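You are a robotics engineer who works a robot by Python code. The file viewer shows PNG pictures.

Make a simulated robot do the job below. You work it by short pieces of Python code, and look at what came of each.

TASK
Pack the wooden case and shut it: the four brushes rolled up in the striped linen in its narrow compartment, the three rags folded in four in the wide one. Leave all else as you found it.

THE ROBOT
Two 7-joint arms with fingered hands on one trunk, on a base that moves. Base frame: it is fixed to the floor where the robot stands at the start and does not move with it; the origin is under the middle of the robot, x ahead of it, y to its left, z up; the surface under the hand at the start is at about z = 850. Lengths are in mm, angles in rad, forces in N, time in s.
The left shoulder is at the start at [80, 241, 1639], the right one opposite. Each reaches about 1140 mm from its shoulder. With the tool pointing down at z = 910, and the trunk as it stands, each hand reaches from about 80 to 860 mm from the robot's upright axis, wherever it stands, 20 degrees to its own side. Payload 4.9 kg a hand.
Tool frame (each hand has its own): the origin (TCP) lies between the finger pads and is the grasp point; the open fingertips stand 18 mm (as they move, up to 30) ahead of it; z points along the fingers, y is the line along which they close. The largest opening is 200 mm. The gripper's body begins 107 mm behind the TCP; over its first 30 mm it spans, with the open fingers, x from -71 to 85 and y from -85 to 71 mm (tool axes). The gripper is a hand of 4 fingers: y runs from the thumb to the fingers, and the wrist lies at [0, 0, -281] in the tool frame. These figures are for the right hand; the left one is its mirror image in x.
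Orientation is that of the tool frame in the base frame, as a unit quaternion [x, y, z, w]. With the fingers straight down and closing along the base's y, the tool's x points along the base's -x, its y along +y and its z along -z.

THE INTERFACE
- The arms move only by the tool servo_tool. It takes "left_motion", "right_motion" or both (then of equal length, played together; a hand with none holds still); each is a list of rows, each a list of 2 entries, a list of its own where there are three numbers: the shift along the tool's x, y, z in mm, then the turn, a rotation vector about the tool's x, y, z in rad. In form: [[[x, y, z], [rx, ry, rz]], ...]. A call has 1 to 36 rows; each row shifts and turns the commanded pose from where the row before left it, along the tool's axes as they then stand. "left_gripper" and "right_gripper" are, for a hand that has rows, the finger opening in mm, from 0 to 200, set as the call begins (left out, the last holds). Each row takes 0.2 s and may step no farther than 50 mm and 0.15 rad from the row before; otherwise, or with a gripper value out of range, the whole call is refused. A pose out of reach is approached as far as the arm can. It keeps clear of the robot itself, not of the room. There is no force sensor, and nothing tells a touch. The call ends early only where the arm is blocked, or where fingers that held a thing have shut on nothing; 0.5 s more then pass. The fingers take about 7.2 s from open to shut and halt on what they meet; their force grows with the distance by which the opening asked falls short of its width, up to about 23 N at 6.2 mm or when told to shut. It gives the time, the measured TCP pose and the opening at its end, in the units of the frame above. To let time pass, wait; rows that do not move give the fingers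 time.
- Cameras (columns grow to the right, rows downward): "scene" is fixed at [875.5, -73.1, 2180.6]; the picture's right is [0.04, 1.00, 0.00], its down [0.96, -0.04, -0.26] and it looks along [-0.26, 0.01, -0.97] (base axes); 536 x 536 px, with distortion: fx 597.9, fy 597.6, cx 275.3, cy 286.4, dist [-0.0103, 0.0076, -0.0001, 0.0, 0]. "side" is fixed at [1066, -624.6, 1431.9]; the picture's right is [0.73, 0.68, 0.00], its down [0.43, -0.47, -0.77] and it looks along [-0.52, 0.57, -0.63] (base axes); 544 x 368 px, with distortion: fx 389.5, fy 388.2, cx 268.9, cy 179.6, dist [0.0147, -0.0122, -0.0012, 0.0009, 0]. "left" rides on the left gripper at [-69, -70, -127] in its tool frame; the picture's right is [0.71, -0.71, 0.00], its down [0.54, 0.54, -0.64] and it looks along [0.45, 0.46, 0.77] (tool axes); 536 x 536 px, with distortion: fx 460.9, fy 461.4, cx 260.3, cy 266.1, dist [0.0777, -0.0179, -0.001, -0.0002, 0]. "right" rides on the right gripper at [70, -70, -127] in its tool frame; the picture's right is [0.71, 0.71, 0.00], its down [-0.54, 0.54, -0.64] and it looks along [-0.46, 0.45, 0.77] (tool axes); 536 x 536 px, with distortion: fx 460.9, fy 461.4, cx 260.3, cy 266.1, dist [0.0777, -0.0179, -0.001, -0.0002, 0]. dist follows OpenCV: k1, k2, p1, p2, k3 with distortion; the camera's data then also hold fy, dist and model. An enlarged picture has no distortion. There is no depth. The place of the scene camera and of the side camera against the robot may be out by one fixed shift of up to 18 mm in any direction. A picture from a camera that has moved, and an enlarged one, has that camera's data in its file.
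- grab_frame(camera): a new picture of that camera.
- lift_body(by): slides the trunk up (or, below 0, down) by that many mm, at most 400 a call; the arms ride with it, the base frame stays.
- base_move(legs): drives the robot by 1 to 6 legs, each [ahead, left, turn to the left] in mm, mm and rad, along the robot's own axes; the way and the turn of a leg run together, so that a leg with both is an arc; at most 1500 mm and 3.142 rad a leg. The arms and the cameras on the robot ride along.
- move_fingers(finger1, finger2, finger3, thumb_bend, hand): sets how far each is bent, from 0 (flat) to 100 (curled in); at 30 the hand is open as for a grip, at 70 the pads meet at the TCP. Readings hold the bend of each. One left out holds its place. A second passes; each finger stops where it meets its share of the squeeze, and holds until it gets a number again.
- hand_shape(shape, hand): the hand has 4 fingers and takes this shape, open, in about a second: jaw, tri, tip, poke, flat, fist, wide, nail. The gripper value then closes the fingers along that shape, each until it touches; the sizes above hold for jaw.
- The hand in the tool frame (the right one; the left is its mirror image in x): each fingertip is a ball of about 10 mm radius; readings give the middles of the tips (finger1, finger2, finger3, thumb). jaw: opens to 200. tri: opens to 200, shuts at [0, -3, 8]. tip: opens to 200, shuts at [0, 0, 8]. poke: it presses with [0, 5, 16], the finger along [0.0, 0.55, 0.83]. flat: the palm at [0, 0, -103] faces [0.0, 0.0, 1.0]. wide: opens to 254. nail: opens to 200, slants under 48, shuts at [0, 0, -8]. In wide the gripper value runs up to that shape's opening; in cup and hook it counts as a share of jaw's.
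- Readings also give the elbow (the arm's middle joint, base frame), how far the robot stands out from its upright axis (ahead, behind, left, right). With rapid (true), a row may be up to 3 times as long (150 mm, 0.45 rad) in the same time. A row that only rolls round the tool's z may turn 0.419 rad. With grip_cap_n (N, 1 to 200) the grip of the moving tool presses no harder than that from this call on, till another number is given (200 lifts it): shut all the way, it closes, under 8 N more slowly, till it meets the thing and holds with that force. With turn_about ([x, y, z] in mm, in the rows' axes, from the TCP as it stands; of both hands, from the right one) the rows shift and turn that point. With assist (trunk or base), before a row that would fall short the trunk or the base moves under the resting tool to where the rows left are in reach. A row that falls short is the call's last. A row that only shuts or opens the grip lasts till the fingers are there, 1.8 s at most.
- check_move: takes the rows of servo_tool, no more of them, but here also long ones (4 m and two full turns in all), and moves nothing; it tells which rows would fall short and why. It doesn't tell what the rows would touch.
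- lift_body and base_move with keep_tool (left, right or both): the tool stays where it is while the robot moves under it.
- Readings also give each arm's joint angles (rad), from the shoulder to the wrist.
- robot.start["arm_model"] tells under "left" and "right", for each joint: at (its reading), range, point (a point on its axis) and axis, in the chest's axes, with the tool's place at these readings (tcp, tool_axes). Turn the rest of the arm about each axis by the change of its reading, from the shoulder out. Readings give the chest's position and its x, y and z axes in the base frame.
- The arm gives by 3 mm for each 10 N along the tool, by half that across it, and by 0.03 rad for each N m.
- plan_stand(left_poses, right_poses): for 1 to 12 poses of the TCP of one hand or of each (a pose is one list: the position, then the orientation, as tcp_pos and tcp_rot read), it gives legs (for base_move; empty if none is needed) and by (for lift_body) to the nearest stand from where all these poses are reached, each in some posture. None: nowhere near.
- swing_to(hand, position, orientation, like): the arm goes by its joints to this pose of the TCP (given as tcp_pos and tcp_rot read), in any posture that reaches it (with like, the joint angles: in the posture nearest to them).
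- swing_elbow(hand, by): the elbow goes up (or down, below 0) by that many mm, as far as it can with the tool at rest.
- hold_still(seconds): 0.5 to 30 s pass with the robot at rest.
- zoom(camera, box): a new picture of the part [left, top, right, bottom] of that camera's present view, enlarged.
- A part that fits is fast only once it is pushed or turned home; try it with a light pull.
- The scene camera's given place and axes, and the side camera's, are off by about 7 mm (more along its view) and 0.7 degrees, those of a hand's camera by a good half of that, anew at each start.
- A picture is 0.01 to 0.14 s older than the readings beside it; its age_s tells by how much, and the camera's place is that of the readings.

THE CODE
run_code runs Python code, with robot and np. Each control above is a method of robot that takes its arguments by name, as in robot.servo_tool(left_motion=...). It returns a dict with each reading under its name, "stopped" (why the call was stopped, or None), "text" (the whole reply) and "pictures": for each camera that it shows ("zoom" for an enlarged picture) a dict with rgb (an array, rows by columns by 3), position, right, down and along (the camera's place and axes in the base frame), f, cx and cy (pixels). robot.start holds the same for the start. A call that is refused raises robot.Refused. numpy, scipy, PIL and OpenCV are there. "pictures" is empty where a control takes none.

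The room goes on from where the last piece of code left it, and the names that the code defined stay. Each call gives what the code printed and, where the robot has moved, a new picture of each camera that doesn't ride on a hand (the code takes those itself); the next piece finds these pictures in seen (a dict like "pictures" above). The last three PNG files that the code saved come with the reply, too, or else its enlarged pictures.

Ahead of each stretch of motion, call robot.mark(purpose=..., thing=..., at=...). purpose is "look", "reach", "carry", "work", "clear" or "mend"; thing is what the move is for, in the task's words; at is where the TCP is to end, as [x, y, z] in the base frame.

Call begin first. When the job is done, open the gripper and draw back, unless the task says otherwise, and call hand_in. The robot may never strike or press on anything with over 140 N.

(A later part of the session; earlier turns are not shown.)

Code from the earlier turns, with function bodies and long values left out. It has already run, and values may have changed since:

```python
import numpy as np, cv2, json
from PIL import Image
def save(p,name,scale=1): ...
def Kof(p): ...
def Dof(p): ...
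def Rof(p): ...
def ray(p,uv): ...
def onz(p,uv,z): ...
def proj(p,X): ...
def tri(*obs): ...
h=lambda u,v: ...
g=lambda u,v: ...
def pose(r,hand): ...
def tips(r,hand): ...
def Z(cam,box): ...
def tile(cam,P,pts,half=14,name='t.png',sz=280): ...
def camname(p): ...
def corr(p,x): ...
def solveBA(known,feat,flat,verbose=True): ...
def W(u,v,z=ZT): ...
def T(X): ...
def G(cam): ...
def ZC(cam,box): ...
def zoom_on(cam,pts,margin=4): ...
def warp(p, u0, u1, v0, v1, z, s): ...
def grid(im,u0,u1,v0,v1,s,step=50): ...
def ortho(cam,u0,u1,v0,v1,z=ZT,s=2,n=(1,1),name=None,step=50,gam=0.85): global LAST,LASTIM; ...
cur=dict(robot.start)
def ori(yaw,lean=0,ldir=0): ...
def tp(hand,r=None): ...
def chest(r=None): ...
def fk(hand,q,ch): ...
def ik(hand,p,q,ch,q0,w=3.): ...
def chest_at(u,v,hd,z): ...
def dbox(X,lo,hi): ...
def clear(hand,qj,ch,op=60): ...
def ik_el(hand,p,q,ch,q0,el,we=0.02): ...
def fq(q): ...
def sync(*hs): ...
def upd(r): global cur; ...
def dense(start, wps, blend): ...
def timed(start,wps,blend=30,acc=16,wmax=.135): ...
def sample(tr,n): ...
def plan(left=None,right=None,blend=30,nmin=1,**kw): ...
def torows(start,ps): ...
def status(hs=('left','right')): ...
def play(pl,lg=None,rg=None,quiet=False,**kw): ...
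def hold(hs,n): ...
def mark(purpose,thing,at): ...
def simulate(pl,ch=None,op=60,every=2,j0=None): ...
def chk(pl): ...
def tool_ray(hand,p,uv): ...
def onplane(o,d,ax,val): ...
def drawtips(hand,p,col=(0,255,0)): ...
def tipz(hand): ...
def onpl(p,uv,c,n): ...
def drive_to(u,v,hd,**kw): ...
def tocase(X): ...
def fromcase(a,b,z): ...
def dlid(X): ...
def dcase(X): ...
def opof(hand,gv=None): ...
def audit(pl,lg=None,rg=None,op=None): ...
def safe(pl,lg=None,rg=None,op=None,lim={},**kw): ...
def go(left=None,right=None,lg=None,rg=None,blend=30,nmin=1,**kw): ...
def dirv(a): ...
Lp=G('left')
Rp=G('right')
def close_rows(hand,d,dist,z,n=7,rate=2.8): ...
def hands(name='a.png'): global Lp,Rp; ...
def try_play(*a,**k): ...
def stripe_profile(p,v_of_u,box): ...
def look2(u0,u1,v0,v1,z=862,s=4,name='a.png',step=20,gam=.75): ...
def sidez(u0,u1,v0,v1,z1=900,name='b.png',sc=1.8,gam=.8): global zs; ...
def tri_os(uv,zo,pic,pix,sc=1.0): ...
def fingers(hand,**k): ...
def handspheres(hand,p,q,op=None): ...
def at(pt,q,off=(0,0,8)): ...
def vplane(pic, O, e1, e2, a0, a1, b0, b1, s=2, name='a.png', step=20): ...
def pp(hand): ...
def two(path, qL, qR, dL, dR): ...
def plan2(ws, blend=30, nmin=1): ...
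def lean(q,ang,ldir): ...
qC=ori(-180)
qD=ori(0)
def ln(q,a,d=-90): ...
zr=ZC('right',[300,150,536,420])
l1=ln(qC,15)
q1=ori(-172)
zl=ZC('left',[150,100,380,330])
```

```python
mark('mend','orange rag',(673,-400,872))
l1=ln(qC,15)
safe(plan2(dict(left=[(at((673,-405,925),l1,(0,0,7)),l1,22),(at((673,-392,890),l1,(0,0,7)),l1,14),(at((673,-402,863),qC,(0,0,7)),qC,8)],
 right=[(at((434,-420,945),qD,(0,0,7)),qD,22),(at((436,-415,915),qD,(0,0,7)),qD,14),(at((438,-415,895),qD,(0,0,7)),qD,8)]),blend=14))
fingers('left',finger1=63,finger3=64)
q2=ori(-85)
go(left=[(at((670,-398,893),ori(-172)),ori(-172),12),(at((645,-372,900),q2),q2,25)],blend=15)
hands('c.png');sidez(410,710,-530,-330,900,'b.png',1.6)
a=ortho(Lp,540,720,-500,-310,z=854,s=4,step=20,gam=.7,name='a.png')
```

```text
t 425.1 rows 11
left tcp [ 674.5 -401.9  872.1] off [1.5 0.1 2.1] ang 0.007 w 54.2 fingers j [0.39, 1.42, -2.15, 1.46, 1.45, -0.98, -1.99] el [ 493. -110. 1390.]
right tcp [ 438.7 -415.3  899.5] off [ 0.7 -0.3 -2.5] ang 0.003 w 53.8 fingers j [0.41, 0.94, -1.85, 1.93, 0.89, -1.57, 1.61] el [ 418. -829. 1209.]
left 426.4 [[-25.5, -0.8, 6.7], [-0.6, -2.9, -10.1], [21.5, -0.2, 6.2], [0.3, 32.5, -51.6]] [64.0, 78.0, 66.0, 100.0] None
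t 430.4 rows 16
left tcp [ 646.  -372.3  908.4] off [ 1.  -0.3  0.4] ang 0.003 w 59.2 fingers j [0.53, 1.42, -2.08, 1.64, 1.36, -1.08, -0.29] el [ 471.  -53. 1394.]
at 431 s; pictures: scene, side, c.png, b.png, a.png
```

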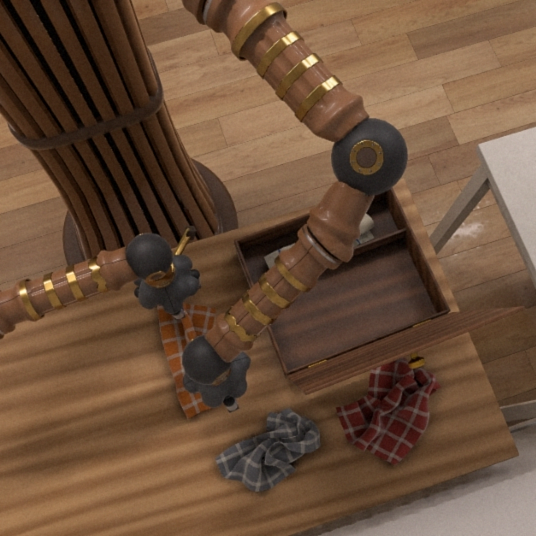

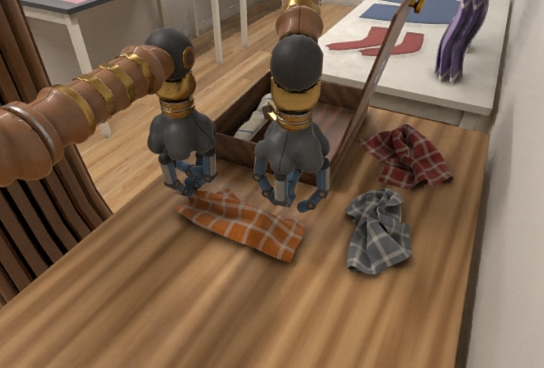

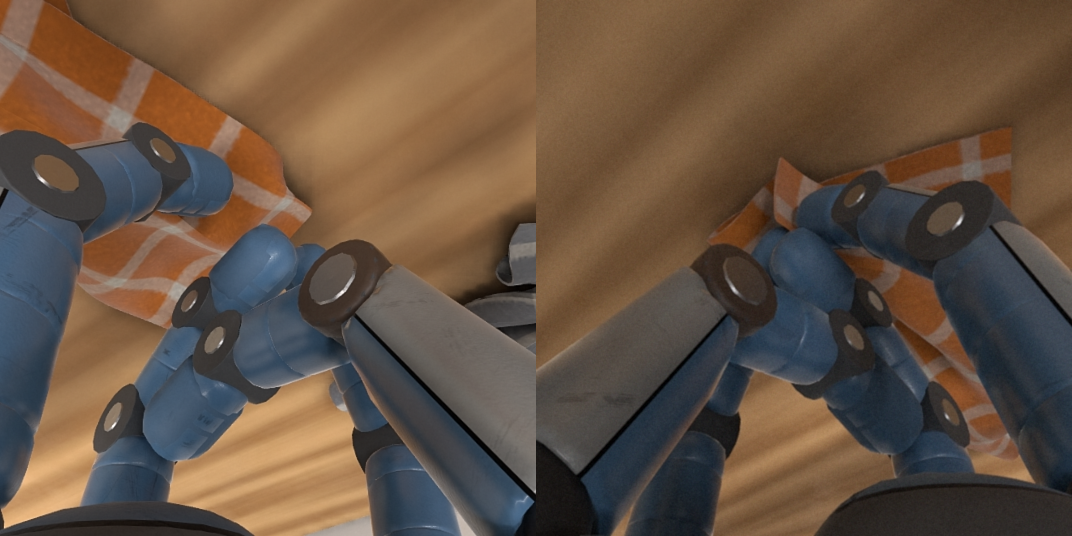

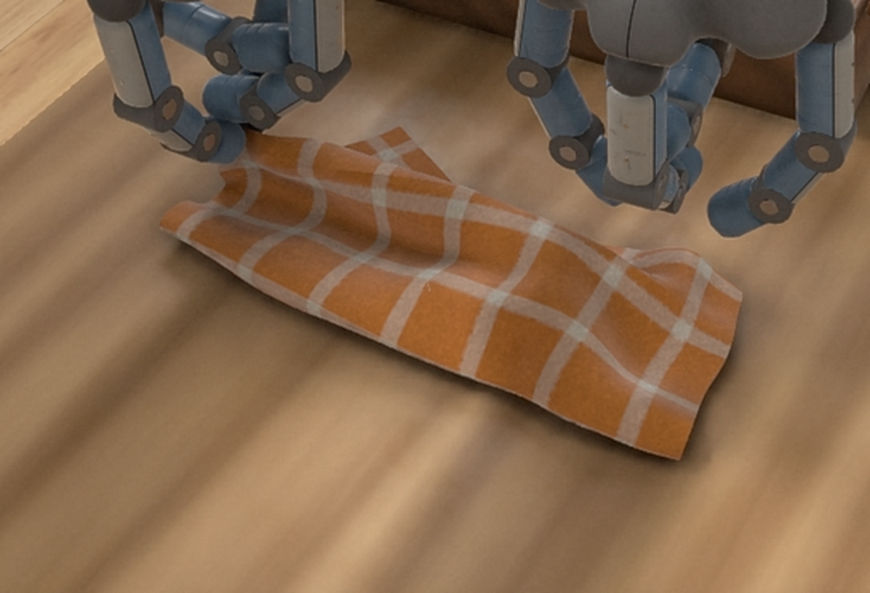

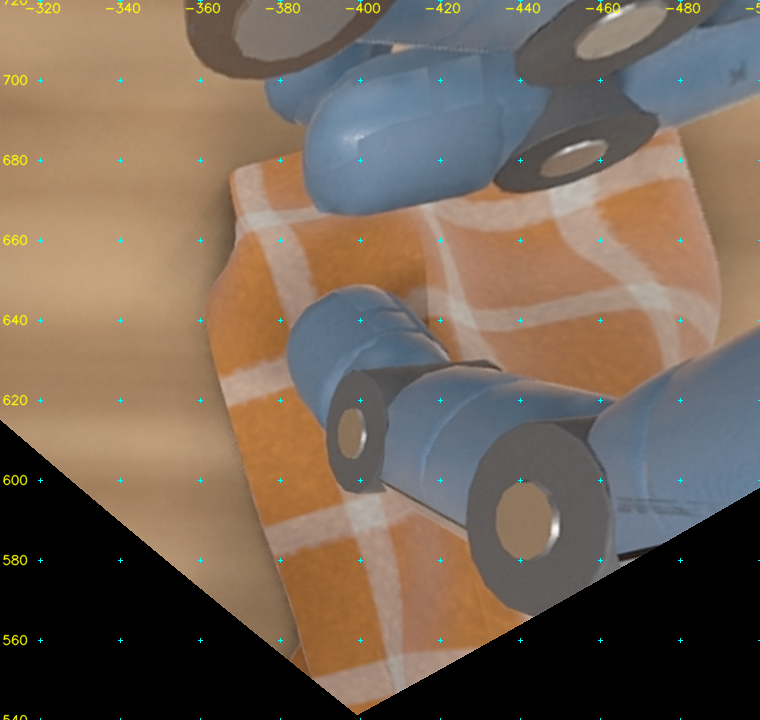

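```python
q2=ori(-79)
mark('reach','orange rag',(634,-381,869))
go(left=[(at((634,-380.5,860.3),q2),q2,9)])
print(tipz('left'))
fingers('left',finger1=74,finger3=74)
play(hold(['left'],2));print(tipz('left'))
q3=ori(-90)
mark('work','orange rag',(642,-400,1000))
safe(plan2(dict(left=[(at((636,-384,900),q2,(0,0,7)),q2,14),(at((642,-400,1000),q3,(0,0,7)),q3,26)],right=[(at((438,-412,915),qD,(0,0,7)),qD,14),(at((438,-412,985),qD,(0,0,7)),qD,26)])))
print(cur['left_fingertips'],cur['right_fingertips'])
hands('c.png');sidez(410,710,-540,-380,1000,'b.png',1.8)
```

```text
t 433.0 rows 5
left tcp [ 634.9 -380.9  870.3] off [ 0.9 -0.4  2. ] ang 0.005 w 58.6 fingers j [0.5, 1.36, -2.1, 1.6, 1.3, -1.06, -0.16] el [ 470.  -64. 1366.]
[[ 609.7 -385.9  862.3]
 [ 633.9 -377.6  880.9]
 [ 658.  -376.4  862.5]
 [ 640.9 -413.6  923.7]]
left 434.3 [[-10.9, 0.8, 7.4], [-1.8, -2.5, -11.4], [9.1, 0.2, 5.6], [-0.2, 33.1, -53.5]] [70.0, 79.0, 71.0, 100.0] None
t 435.2 rows 2
left tcp [ 634.7 -381.3  869.4] off [ 0.7 -0.8  1.1] ang 0.004 w 54.2 fingers j [0.5, 1.36, -2.1, 1.6, 1.3, -1.06, -0.16] el [ 469.  -65. 1366.]
[[ 624.9 -383.4  862.7]
 [ 632.4 -379.2  880.8]
 [ 643.7 -379.8  863.8]
 [ 640.8 -414.1  922.8]]
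t 437.3 rows 8
left tcp [ 643.1 -401.  1007.2] off [ 1.1 -1.   0.2] ang 0.004 w 53.5 fingers j [0.52, 1.54, -1.97, 1.75, 1.46, -1.18, -0.31] el [ 479.  -53. 1452.]
right tcp [ 439.  -412.9  989.5] off [ 1.  -0.9 -2.5] ang 0.000 w 54.0 fingers j [0.38, 1.02, -1.72, 2.05, 1.01, -1.7, 1.67] el [ 440. -827. 1239.]
[[-10.0, 0.2, 6.7], [0.2, -3.1, -11.1], [9.1, 0.2, 5.6], [-0.2, 33.1, -53.5]] [[10.0, 0.1, 7.4], [0.3, -3.6, -12.1], [-10.4, -0.1, 6.8], [-0.6, 32.8, -52.2]]
at 438 s; pictures: scene, side, c.png, b.png
```

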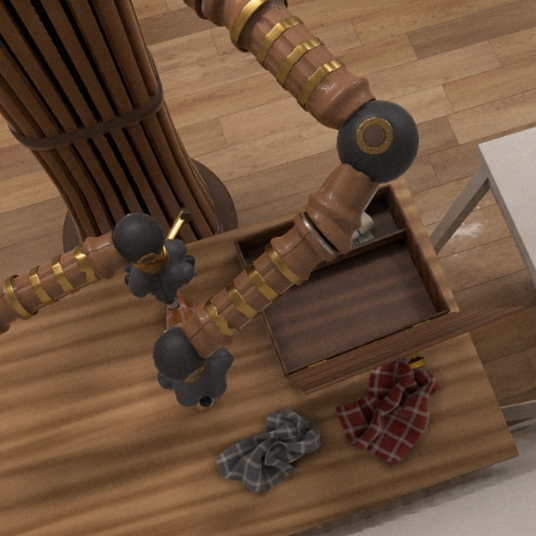

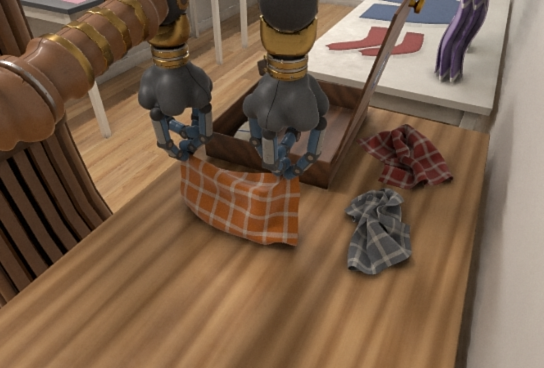

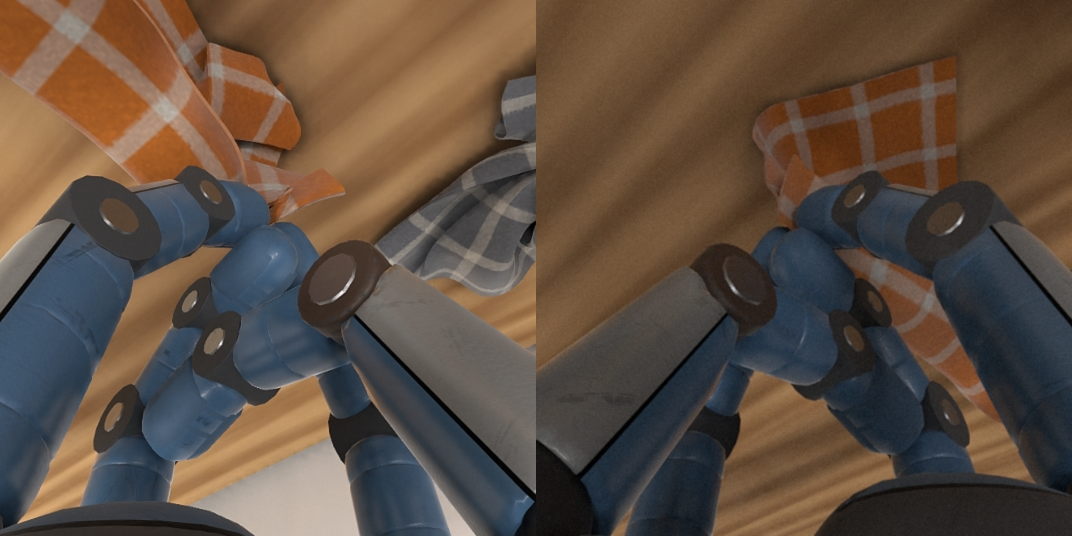

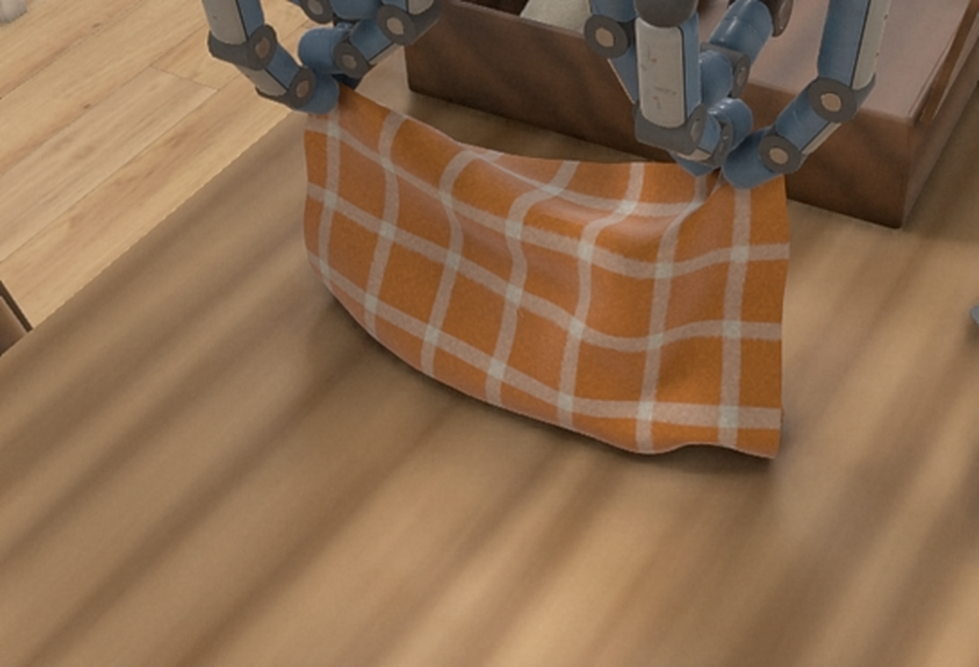

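```python
mark('work','orange rag',(645,-385,1145))
safe(plan2(dict(left=[(at((644,-385,1135),q3,(0,0,7)),q3,28)],right=[(at((441,-385,1105),qD,(0,0,7)),qD,28)])))
hands('c.png');sidez(410,710,-440,-340,1140,'b.png',1.8)
```

```text
t 440.6 rows 7
left tcp [ 644.4 -385.6 1142. ] off [ 0.4 -0.6  0. ] ang 0.004 w 53.8 fingers j [0.6, 1.72, -1.82, 1.85, 1.64, -1.29, -0.34] el [ 463.  -27. 1536.]
right tcp [ 442.6 -385.  1109.5] off [ 1.6 -0.  -2.5] ang 0.003 w 53.8 fingers j [0.26, 1.24, -1.57, 2.09, 1.28, -1.74, 1.81] el [ 496. -792. 1337.]
at 441 s; pictures: scene, side, c.png, b.png
```

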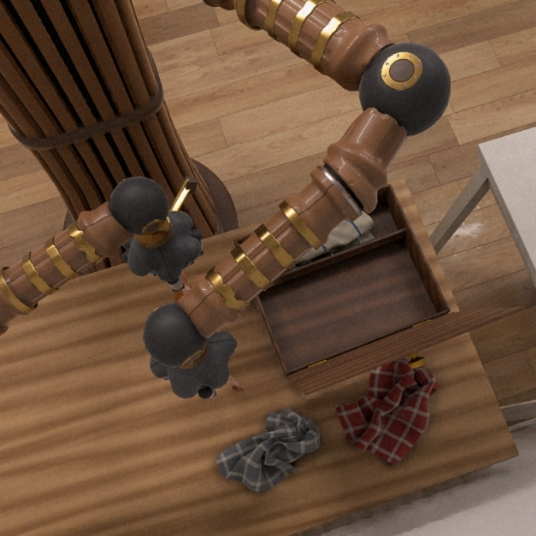

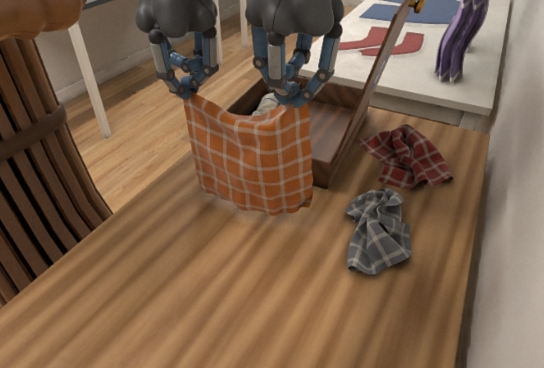

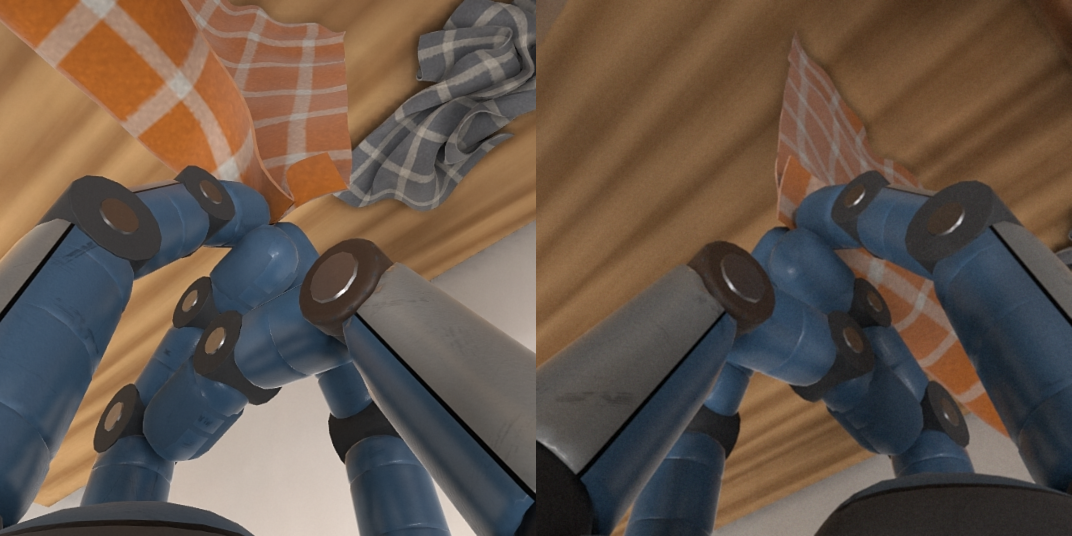

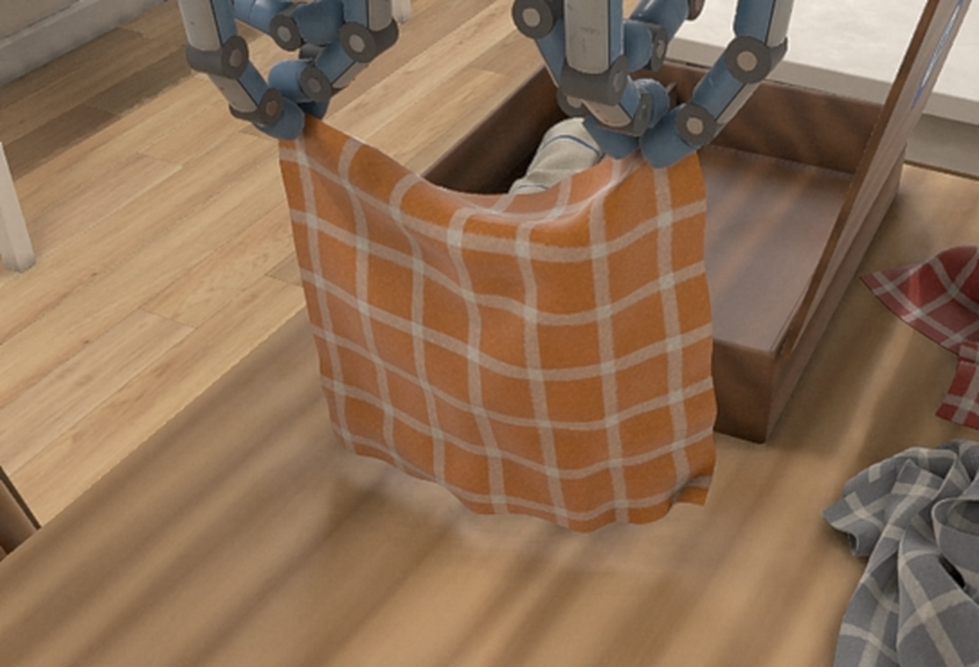

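```python
mark('work','orange rag',(650,-680,885))
safe(plan2(dict(left=[(at(p,q3,(0,0,7)),q3,s) for p,s in [((649,-410,1105),25),((649,-560,995),28),((649,-650,905),26),((649,-682,878),15)]],
 right=[(at(p,qD,(0,0,7)),qD,s) for p,s in [((439,-405,1078),25),((439,-540,980),28),((439,-622,900),26),((439,-652,880),15)]])))
fingers('left',finger1=63,finger3=63);fingers('right',finger1=63,finger3=63)
mark('reach','orange rag',(685,-580,908))
go(left=[(at((651,-678,912),ori(-95)),ori(-95),15),(at((682,-580,905),qC),qC,30)],right=[(at((439,-650,912),qD),qD,15),(at((438,-580,905),qD),qD,30)],blend=15)
hands('c.png');sidez(410,710,-700,-420,900,'b.png',1.6)
a=ortho(Lp,600,720,-700,-460,z=853,s=4,step=20,gam=.7);b=ortho(Rp,390,510,-700,-460,z=853,s=4,step=20,gam=.7)
Image.fromarray(np.vstack([a,b])).save('a.png')
```

```text
t 446.7 rows 17
left tcp [ 650.2 -683.3  884.5] off [ 1.2 -1.3 -0.5] ang 0.003 w 53.8 fingers j [-0.14, 1.3, -1.92, 1.06, 1.48, -1.13, -0.3] el [ 492. -339. 1346.]
right tcp [ 439.3 -653.2  884.6] off [ 0.3 -1.2 -2.4] ang 0.003 w 53.5 fingers j [0.96, 1.18, -2.18, 2.15, 0.89, -1.34, 1.4] el [  335. -1037.  1287.]
left 448.0 [[-26.4, 0.1, 7.3], [-1.2, -3.0, -11.0], [26.7, -0.4, 7.6], [-0.7, 33.4, -53.0]] [63.0, 79.0, 63.0, 100.0] None
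right 449.3 [[26.8, 0.4, 8.1], [-0.5, -3.2, -9.8], [-26.9, -0.2, 7.9], [-0.6, 32.8, -52.2]] [63.0, 78.0, 63.0, 100.0] None
t 452.8 rows 15
left tcp [ 683.1 -581.2  913.3] off [ 1.1 -1.2  0.3] ang 0.006 w 59.0 fingers j [0.08, 1.39, -1.99, 1.26, 1.5, -1.11, -1.91] el [ 512. -246. 1381.]
right tcp [ 439.1 -580.9  910.9] off [ 1.1 -0.9 -2.1] ang 0.000 w 59.0 fingers j [0.8, 1.13, -2.07, 2.16, 0.92, -1.45, 1.52] el [ 377. -984. 1270.]
at 453 s; pictures: scene, side, c.png, b.png, a.png
```

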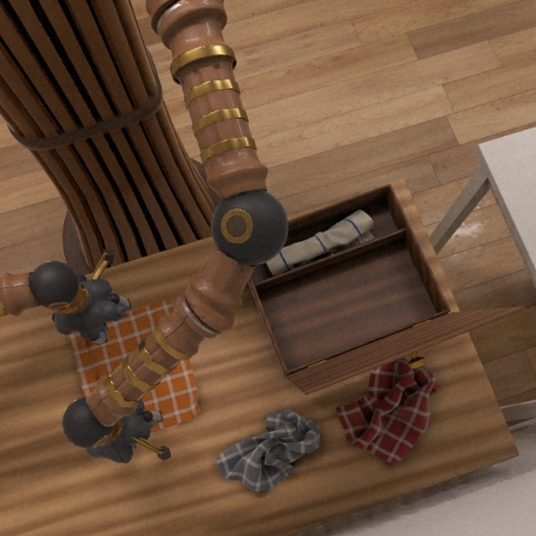

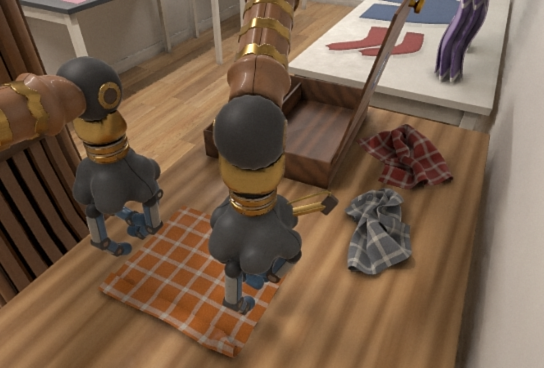

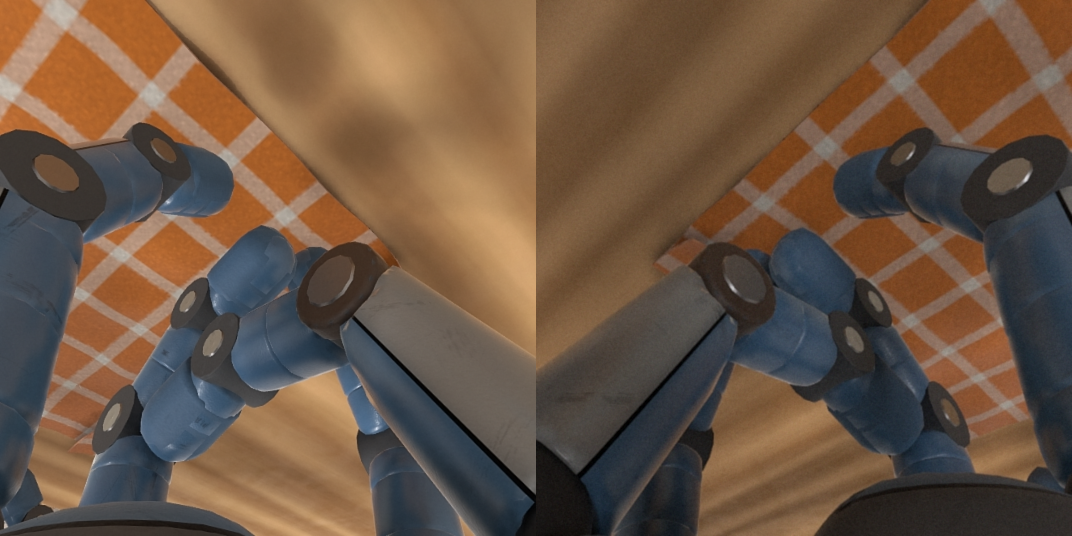

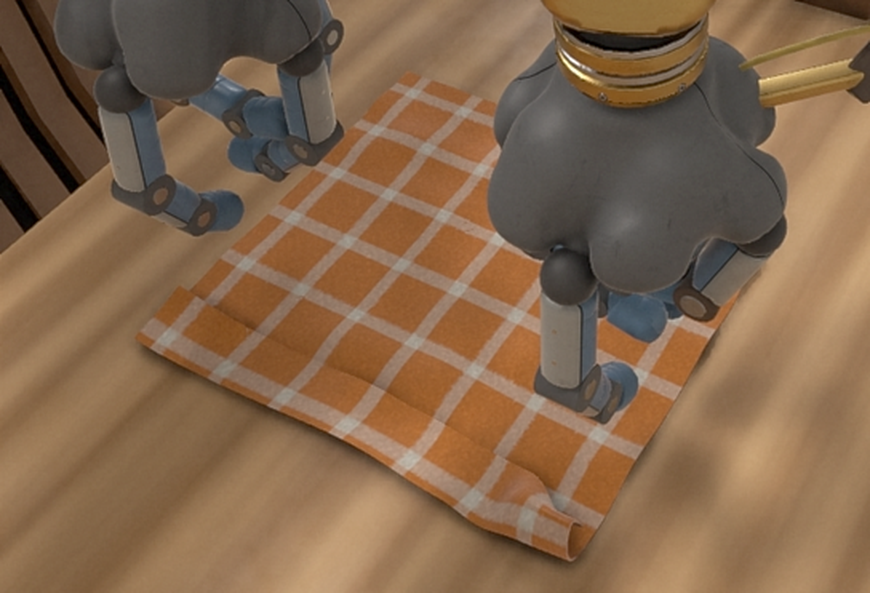

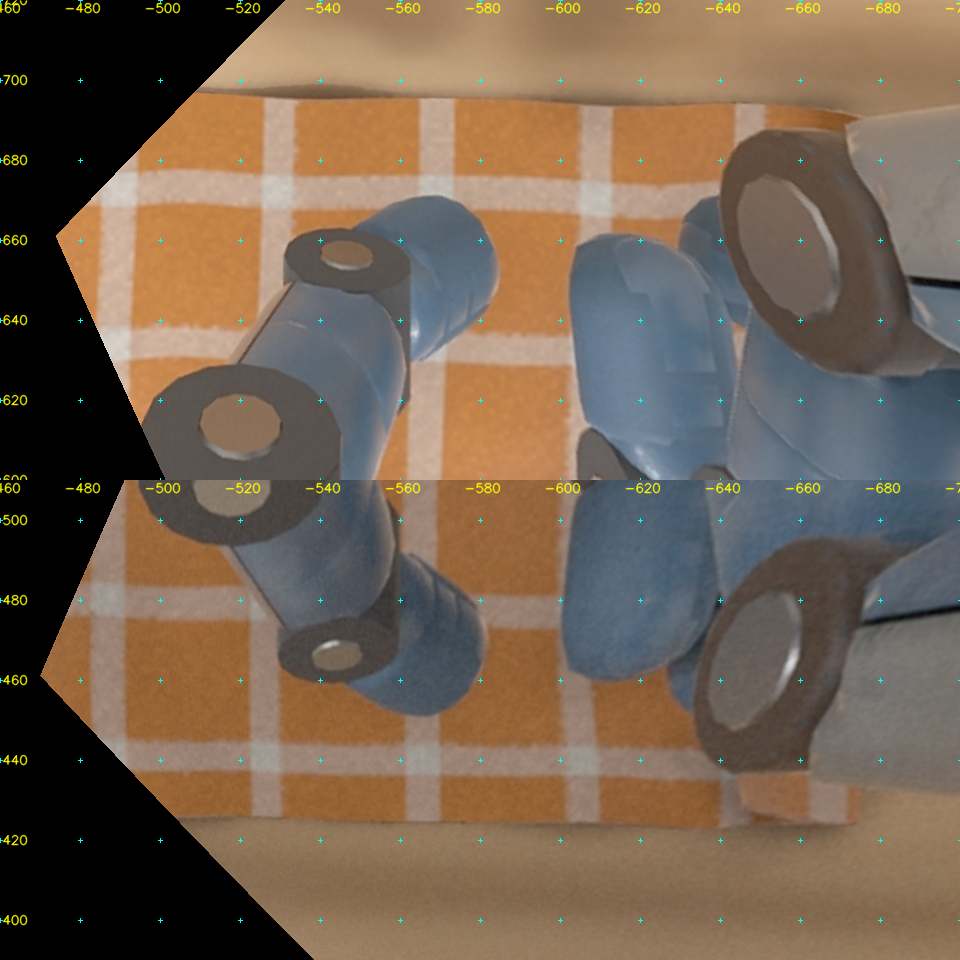

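```python
def pinch2(pL,qL,pR,qR,step=9):
    go(left=[(at(pL,qL),qL,step)],right=[(at(pR,qR),qR,step)])
    print(tipz('left')[[0,2]],tipz('right')[[0,2]])
    fingers('left',finger1=74,finger3=74);fingers('right',finger1=74,finger3=74)
def pz(name='c.png',sc=1.5):
    global zl,zr
    zl=ZC('left',[150,100,380,330]); zr=ZC('right',[160,100,390,330])
    save(np.hstack([(255*(z['rgb']/255.)**.65).astype(np.uint8) for z in (zl,zr)]),name,sc)
pinch2((680.5,-578,860.3),qC,(437.5,-574.5,862),qD)
pz('a.png')
dL=np.array([121.5,0,0]);dR=np.array([-121.5,0,2])
mark('work','orange rag',(681,-610,1035))
safe(plan2(two([((559,-577,890),12),((559,-610,1028),28)],qC,qD,dL,dR)))
print(cur['left_fingertips'],cur['right_fingertips'])
hands('c.png');sidez(410,710,-650,-570,1040,'b.png',1.8)
```

```text
t 454.5 rows 6
left tcp [ 681.3 -579.1  870.3] off [ 0.8 -1.1  2. ] ang 0.003 w 58.8 fingers j [0.05, 1.32, -2.01, 1.18, 1.49, -1.07, -1.94] el [ 505. -257. 1354.]
right tcp [ 437.6 -575.8  869.5] off [ 0.1 -1.3 -0.5] ang 0.000 w 58.6 fingers j [0.79, 1.08, -2.12, 2.08, 0.87, -1.39, 1.5] el [ 373. -973. 1252.]
[[ 681.2 -552.9  862.2]
 [ 681.7 -605.8  862.7]] [[ 438.  -549.   861.4]
 [ 437.2 -602.2  862. ]]
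left 455.8 [[-9.8, 0.0, 6.3], [-0.4, -3.1, -11.0], [10.4, 0.0, 6.3], [-0.3, 33.2, -52.4]] [71.0, 79.0, 70.0, 100.0] None
right 457.2 [[10.2, -0.6, 7.5], [0.0, -2.7, -10.8], [-9.9, 0.2, 6.0], [-0.6, 32.8, -52.2]] [70.0, 79.0, 70.0, 100.0] None
t 459.7 rows 9
left tcp [ 681.3 -611.1 1035.5] off [ 0.8 -1.1  0.5] ang 0.003 w 53.5 fingers j [0.08, 1.54, -1.9, 1.36, 1.6, -1.24, -1.86] el [ 522. -247. 1451.]
right tcp [ 438.1 -611.1 1034.6] off [ 0.6 -1.1 -2.4] ang 0.003 w 54.0 fingers j [0.87, 1.27, -1.88, 2.35, 1.13, -1.57, 1.54] el [  380. -1021.  1334.]
[[-9.6, -0.1, 7.2], [-0.4, -3.1, -11.0], [10.4, 0.0, 6.3], [-0.3, 33.2, -52.4]] [[10.2, -0.6, 7.5], [0.3, -4.2, -10.8], [-9.7, 0.3, 7.0], [-0.6, 32.8, -52.2]]
at 460 s; pictures: scene, side, a.png, c.png, b.png
```

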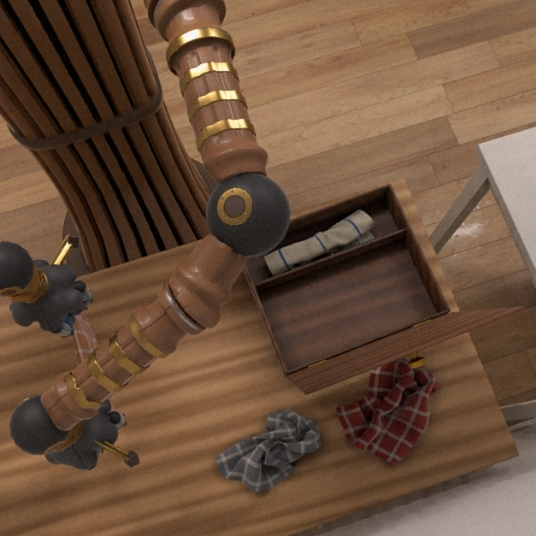

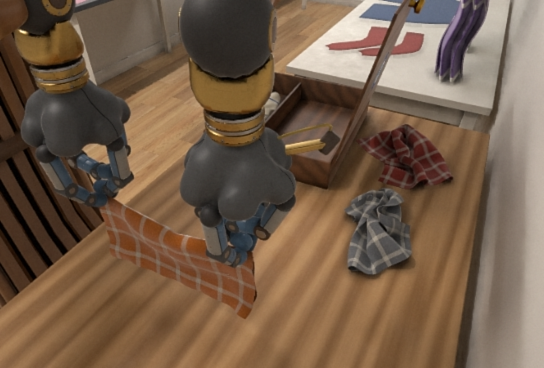

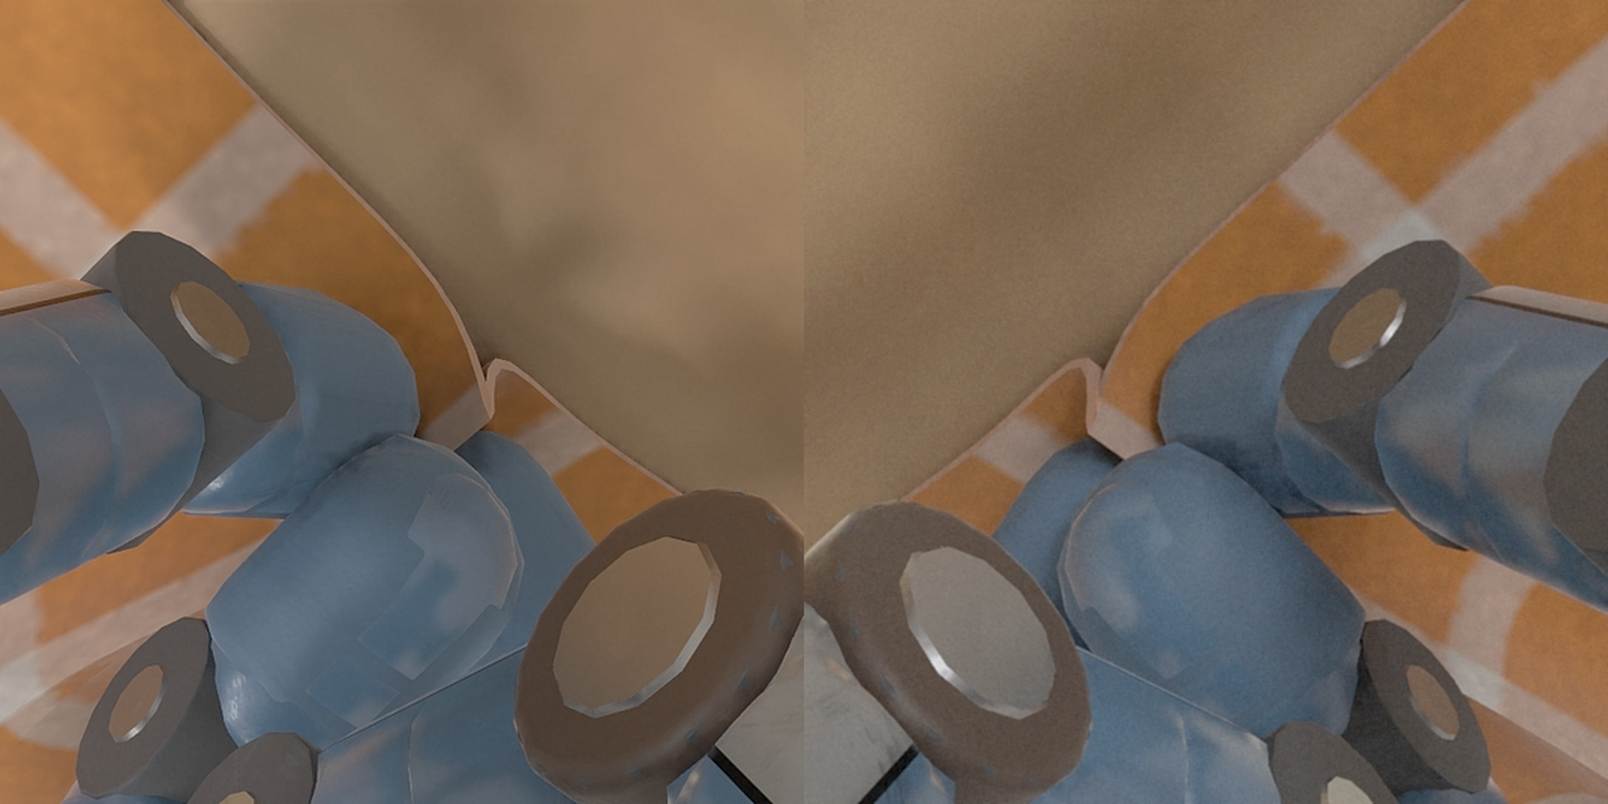

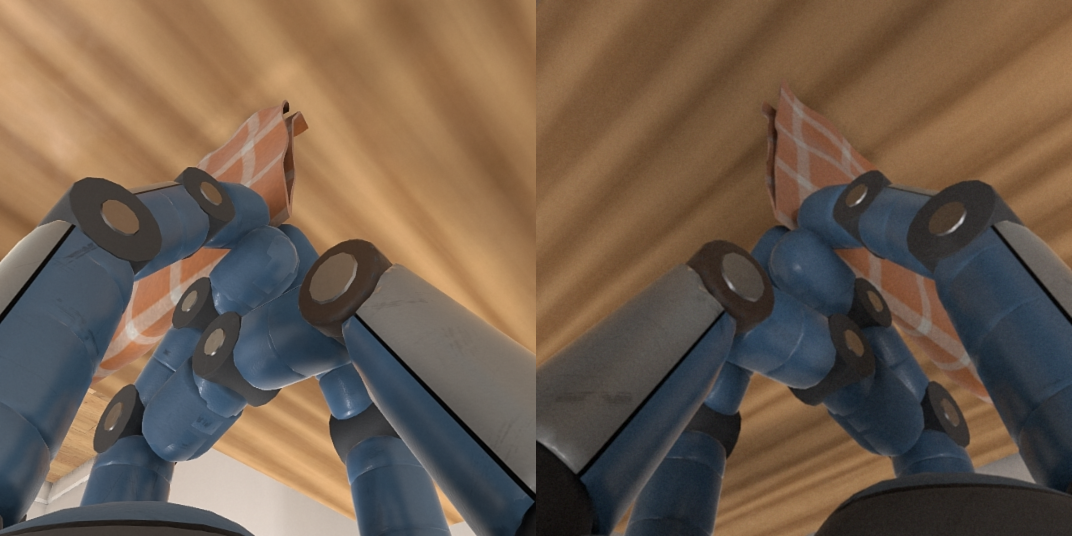

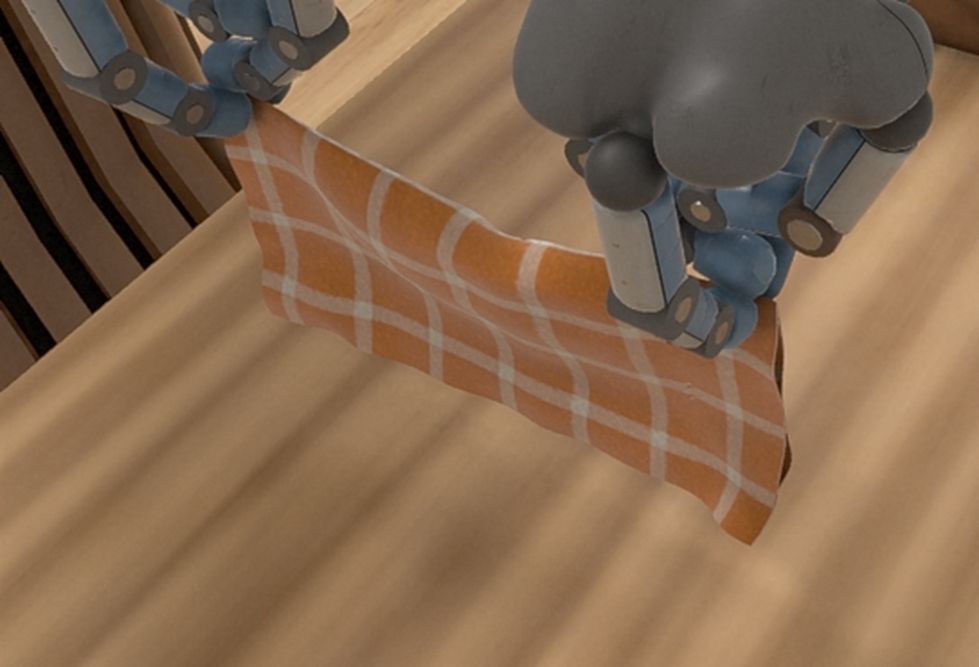

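```python
dL=np.array([122.5,0,0]);dR=np.array([-122.5,0,2])
mark('work','orange rag',(681,-460,882))
safe(plan2(two([((559,-596,998),25),((559,-505,908),25),((559,-462,874),15)],qC,qD,dL,dR)))
hands('c.png');sidez(410,710,-640,-440,900,'b.png',1.6)
look2(400,730,-660,-420,z=854,s=3.3,name='a.png')
```

```text
t 464.0 rows 12
left tcp [ 683.  -462.9  881.3] off [ 1.5 -0.9  0.3] ang 0.003 w 53.5 fingers j [0.3, 1.37, -2.06, 1.39, 1.44, -1.05, -1.97] el [ 499. -149. 1373.]
right tcp [ 437.4 -462.6  880.5] off [ 0.9 -0.6 -2.5] ang 0.000 w 53.5 fingers j [0.51, 1.01, -1.97, 1.97, 0.9, -1.47, 1.62] el [ 419. -871. 1230.]
at 465 s; pictures: scene, side, c.png, b.png, a.png
```

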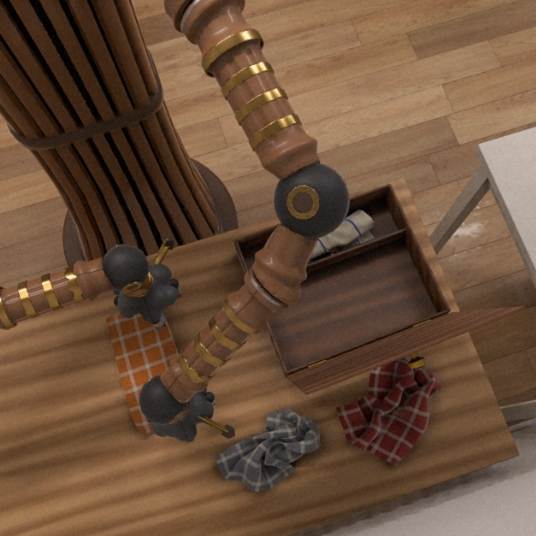

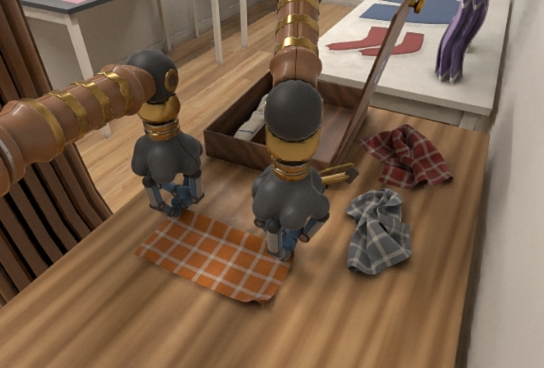

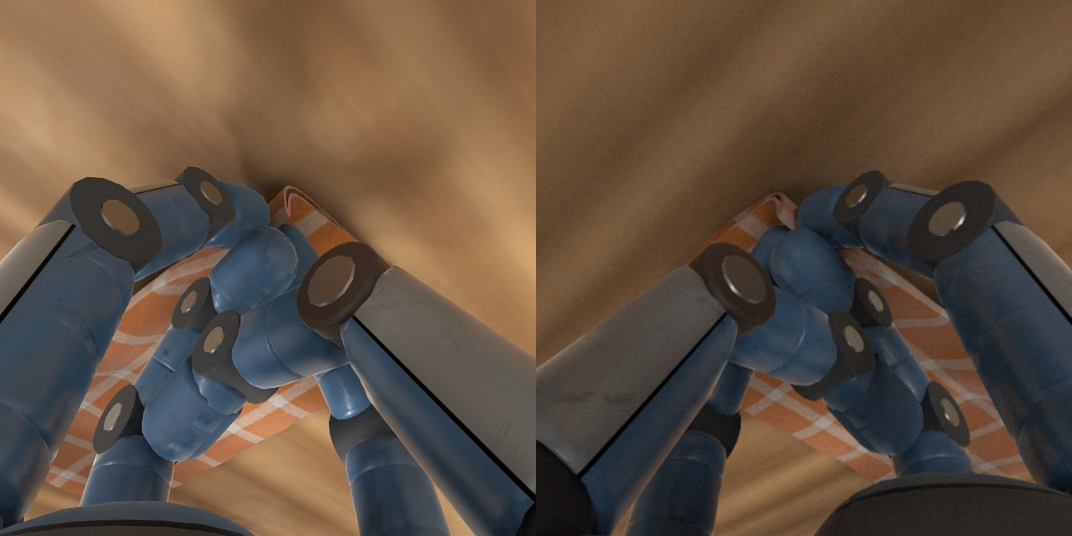

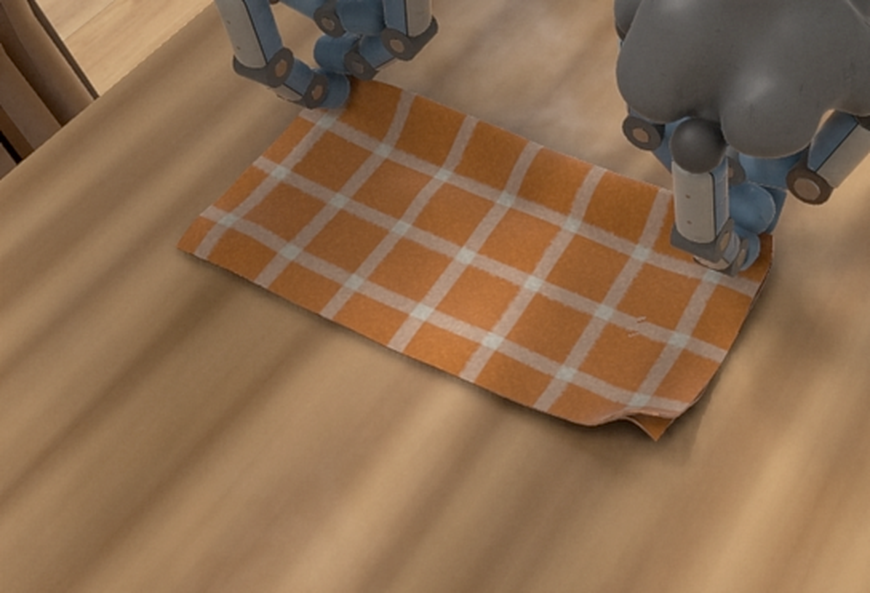

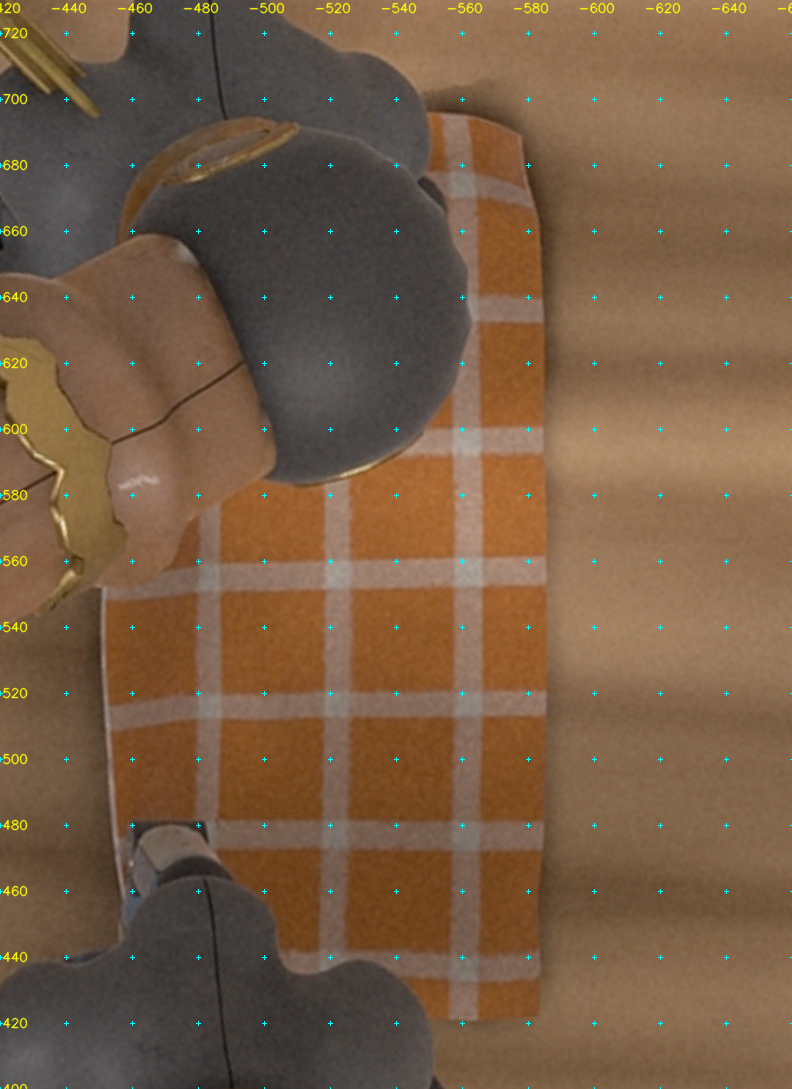

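```python
fingers('left',finger1=62,finger3=62);fingers('right',finger1=60,finger3=60)
mL=ori(-90,26,90);mR=ori(90,26,-90)
pL=(558,-462,900);pR=(558,-570,905)
pl=plan2(dict(left=[(at((682,-455,910),qC),qC,14),(at((640,-435,925),ori(-135,13,90)),ori(-135,13,90),35),(at(pL,mL),mL,30)],
 right=[(at((437,-462,912),qD),qD,14),(at((460,-575,930),ori(45,13,-90)),ori(45,13,-90),35),(at(pR,mR),mR,30)]),blend=20)
print(audit(pl))
mark('reach','orange rag',at(pL,mL))
safe(pl)
hands('c.png');sidez(410,710,-640,-440,900,'b.png',1.6)
a=ortho(Lp,480,640,-620,-420,z=855,s=4,step=20,gam=.7);b=ortho(Rp,480,640,-620,-420,z=855,s=4,step=20,gam=.7)
Image.fromarray(np.hstack([a,b])).save('a.png')
```

```text
left 469.3 [[-28.8, 0.2, 7.9], [-0.4, -3.1, -11.0], [28.5, -0.4, 7.6], [-0.3, 33.2, -52.4]] [62.0, 79.0, 63.0, 100.0] None
right 470.7 [[29.3, -0.6, 6.9], [0.3, -1.6, -10.8], [-29.3, 0.5, 6.6], [0.0, 32.7, -52.9]] [63.0, 79.0, 63.0, 100.0] None
{'left': {'lid': 65, 'case': 90, 'table': 24, 'wall': 238, 'ik': 0, 'j': [0.78, 1.18, -2.01, 1.84, 1.26, -0.87, -0.45]}, 'right': {'lid': 268, 'case': 129, 'table': 28, 'wall': 371, 'ik': 0, 'j': [0.82, 1.38, -2.17, 1.87, 1.42, -0.66, -0.52]}, 'hands': 28}
t 474.6 rows 17
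left tcp [ 559.4 -459.3  907.5] off [ 1.4 -0.8  0.3] ang 0.005 w 60.1 fingers j [0.77, 1.21, -2.03, 1.85, 1.26, -0.84, -0.43] el [ 395.   19. 1306.]
right tcp [ 559.2 -574.8  910. ] off [ 1.2 -1.3 -2.2] ang 0.003 w 61.7 fingers j [0.81, 1.41, -2.19, 1.88, 1.42, -0.63, -0.49] el [  403. -1017.  1384.]
at 475 s; pictures: scene, side, c.png, b.png, a.png
```

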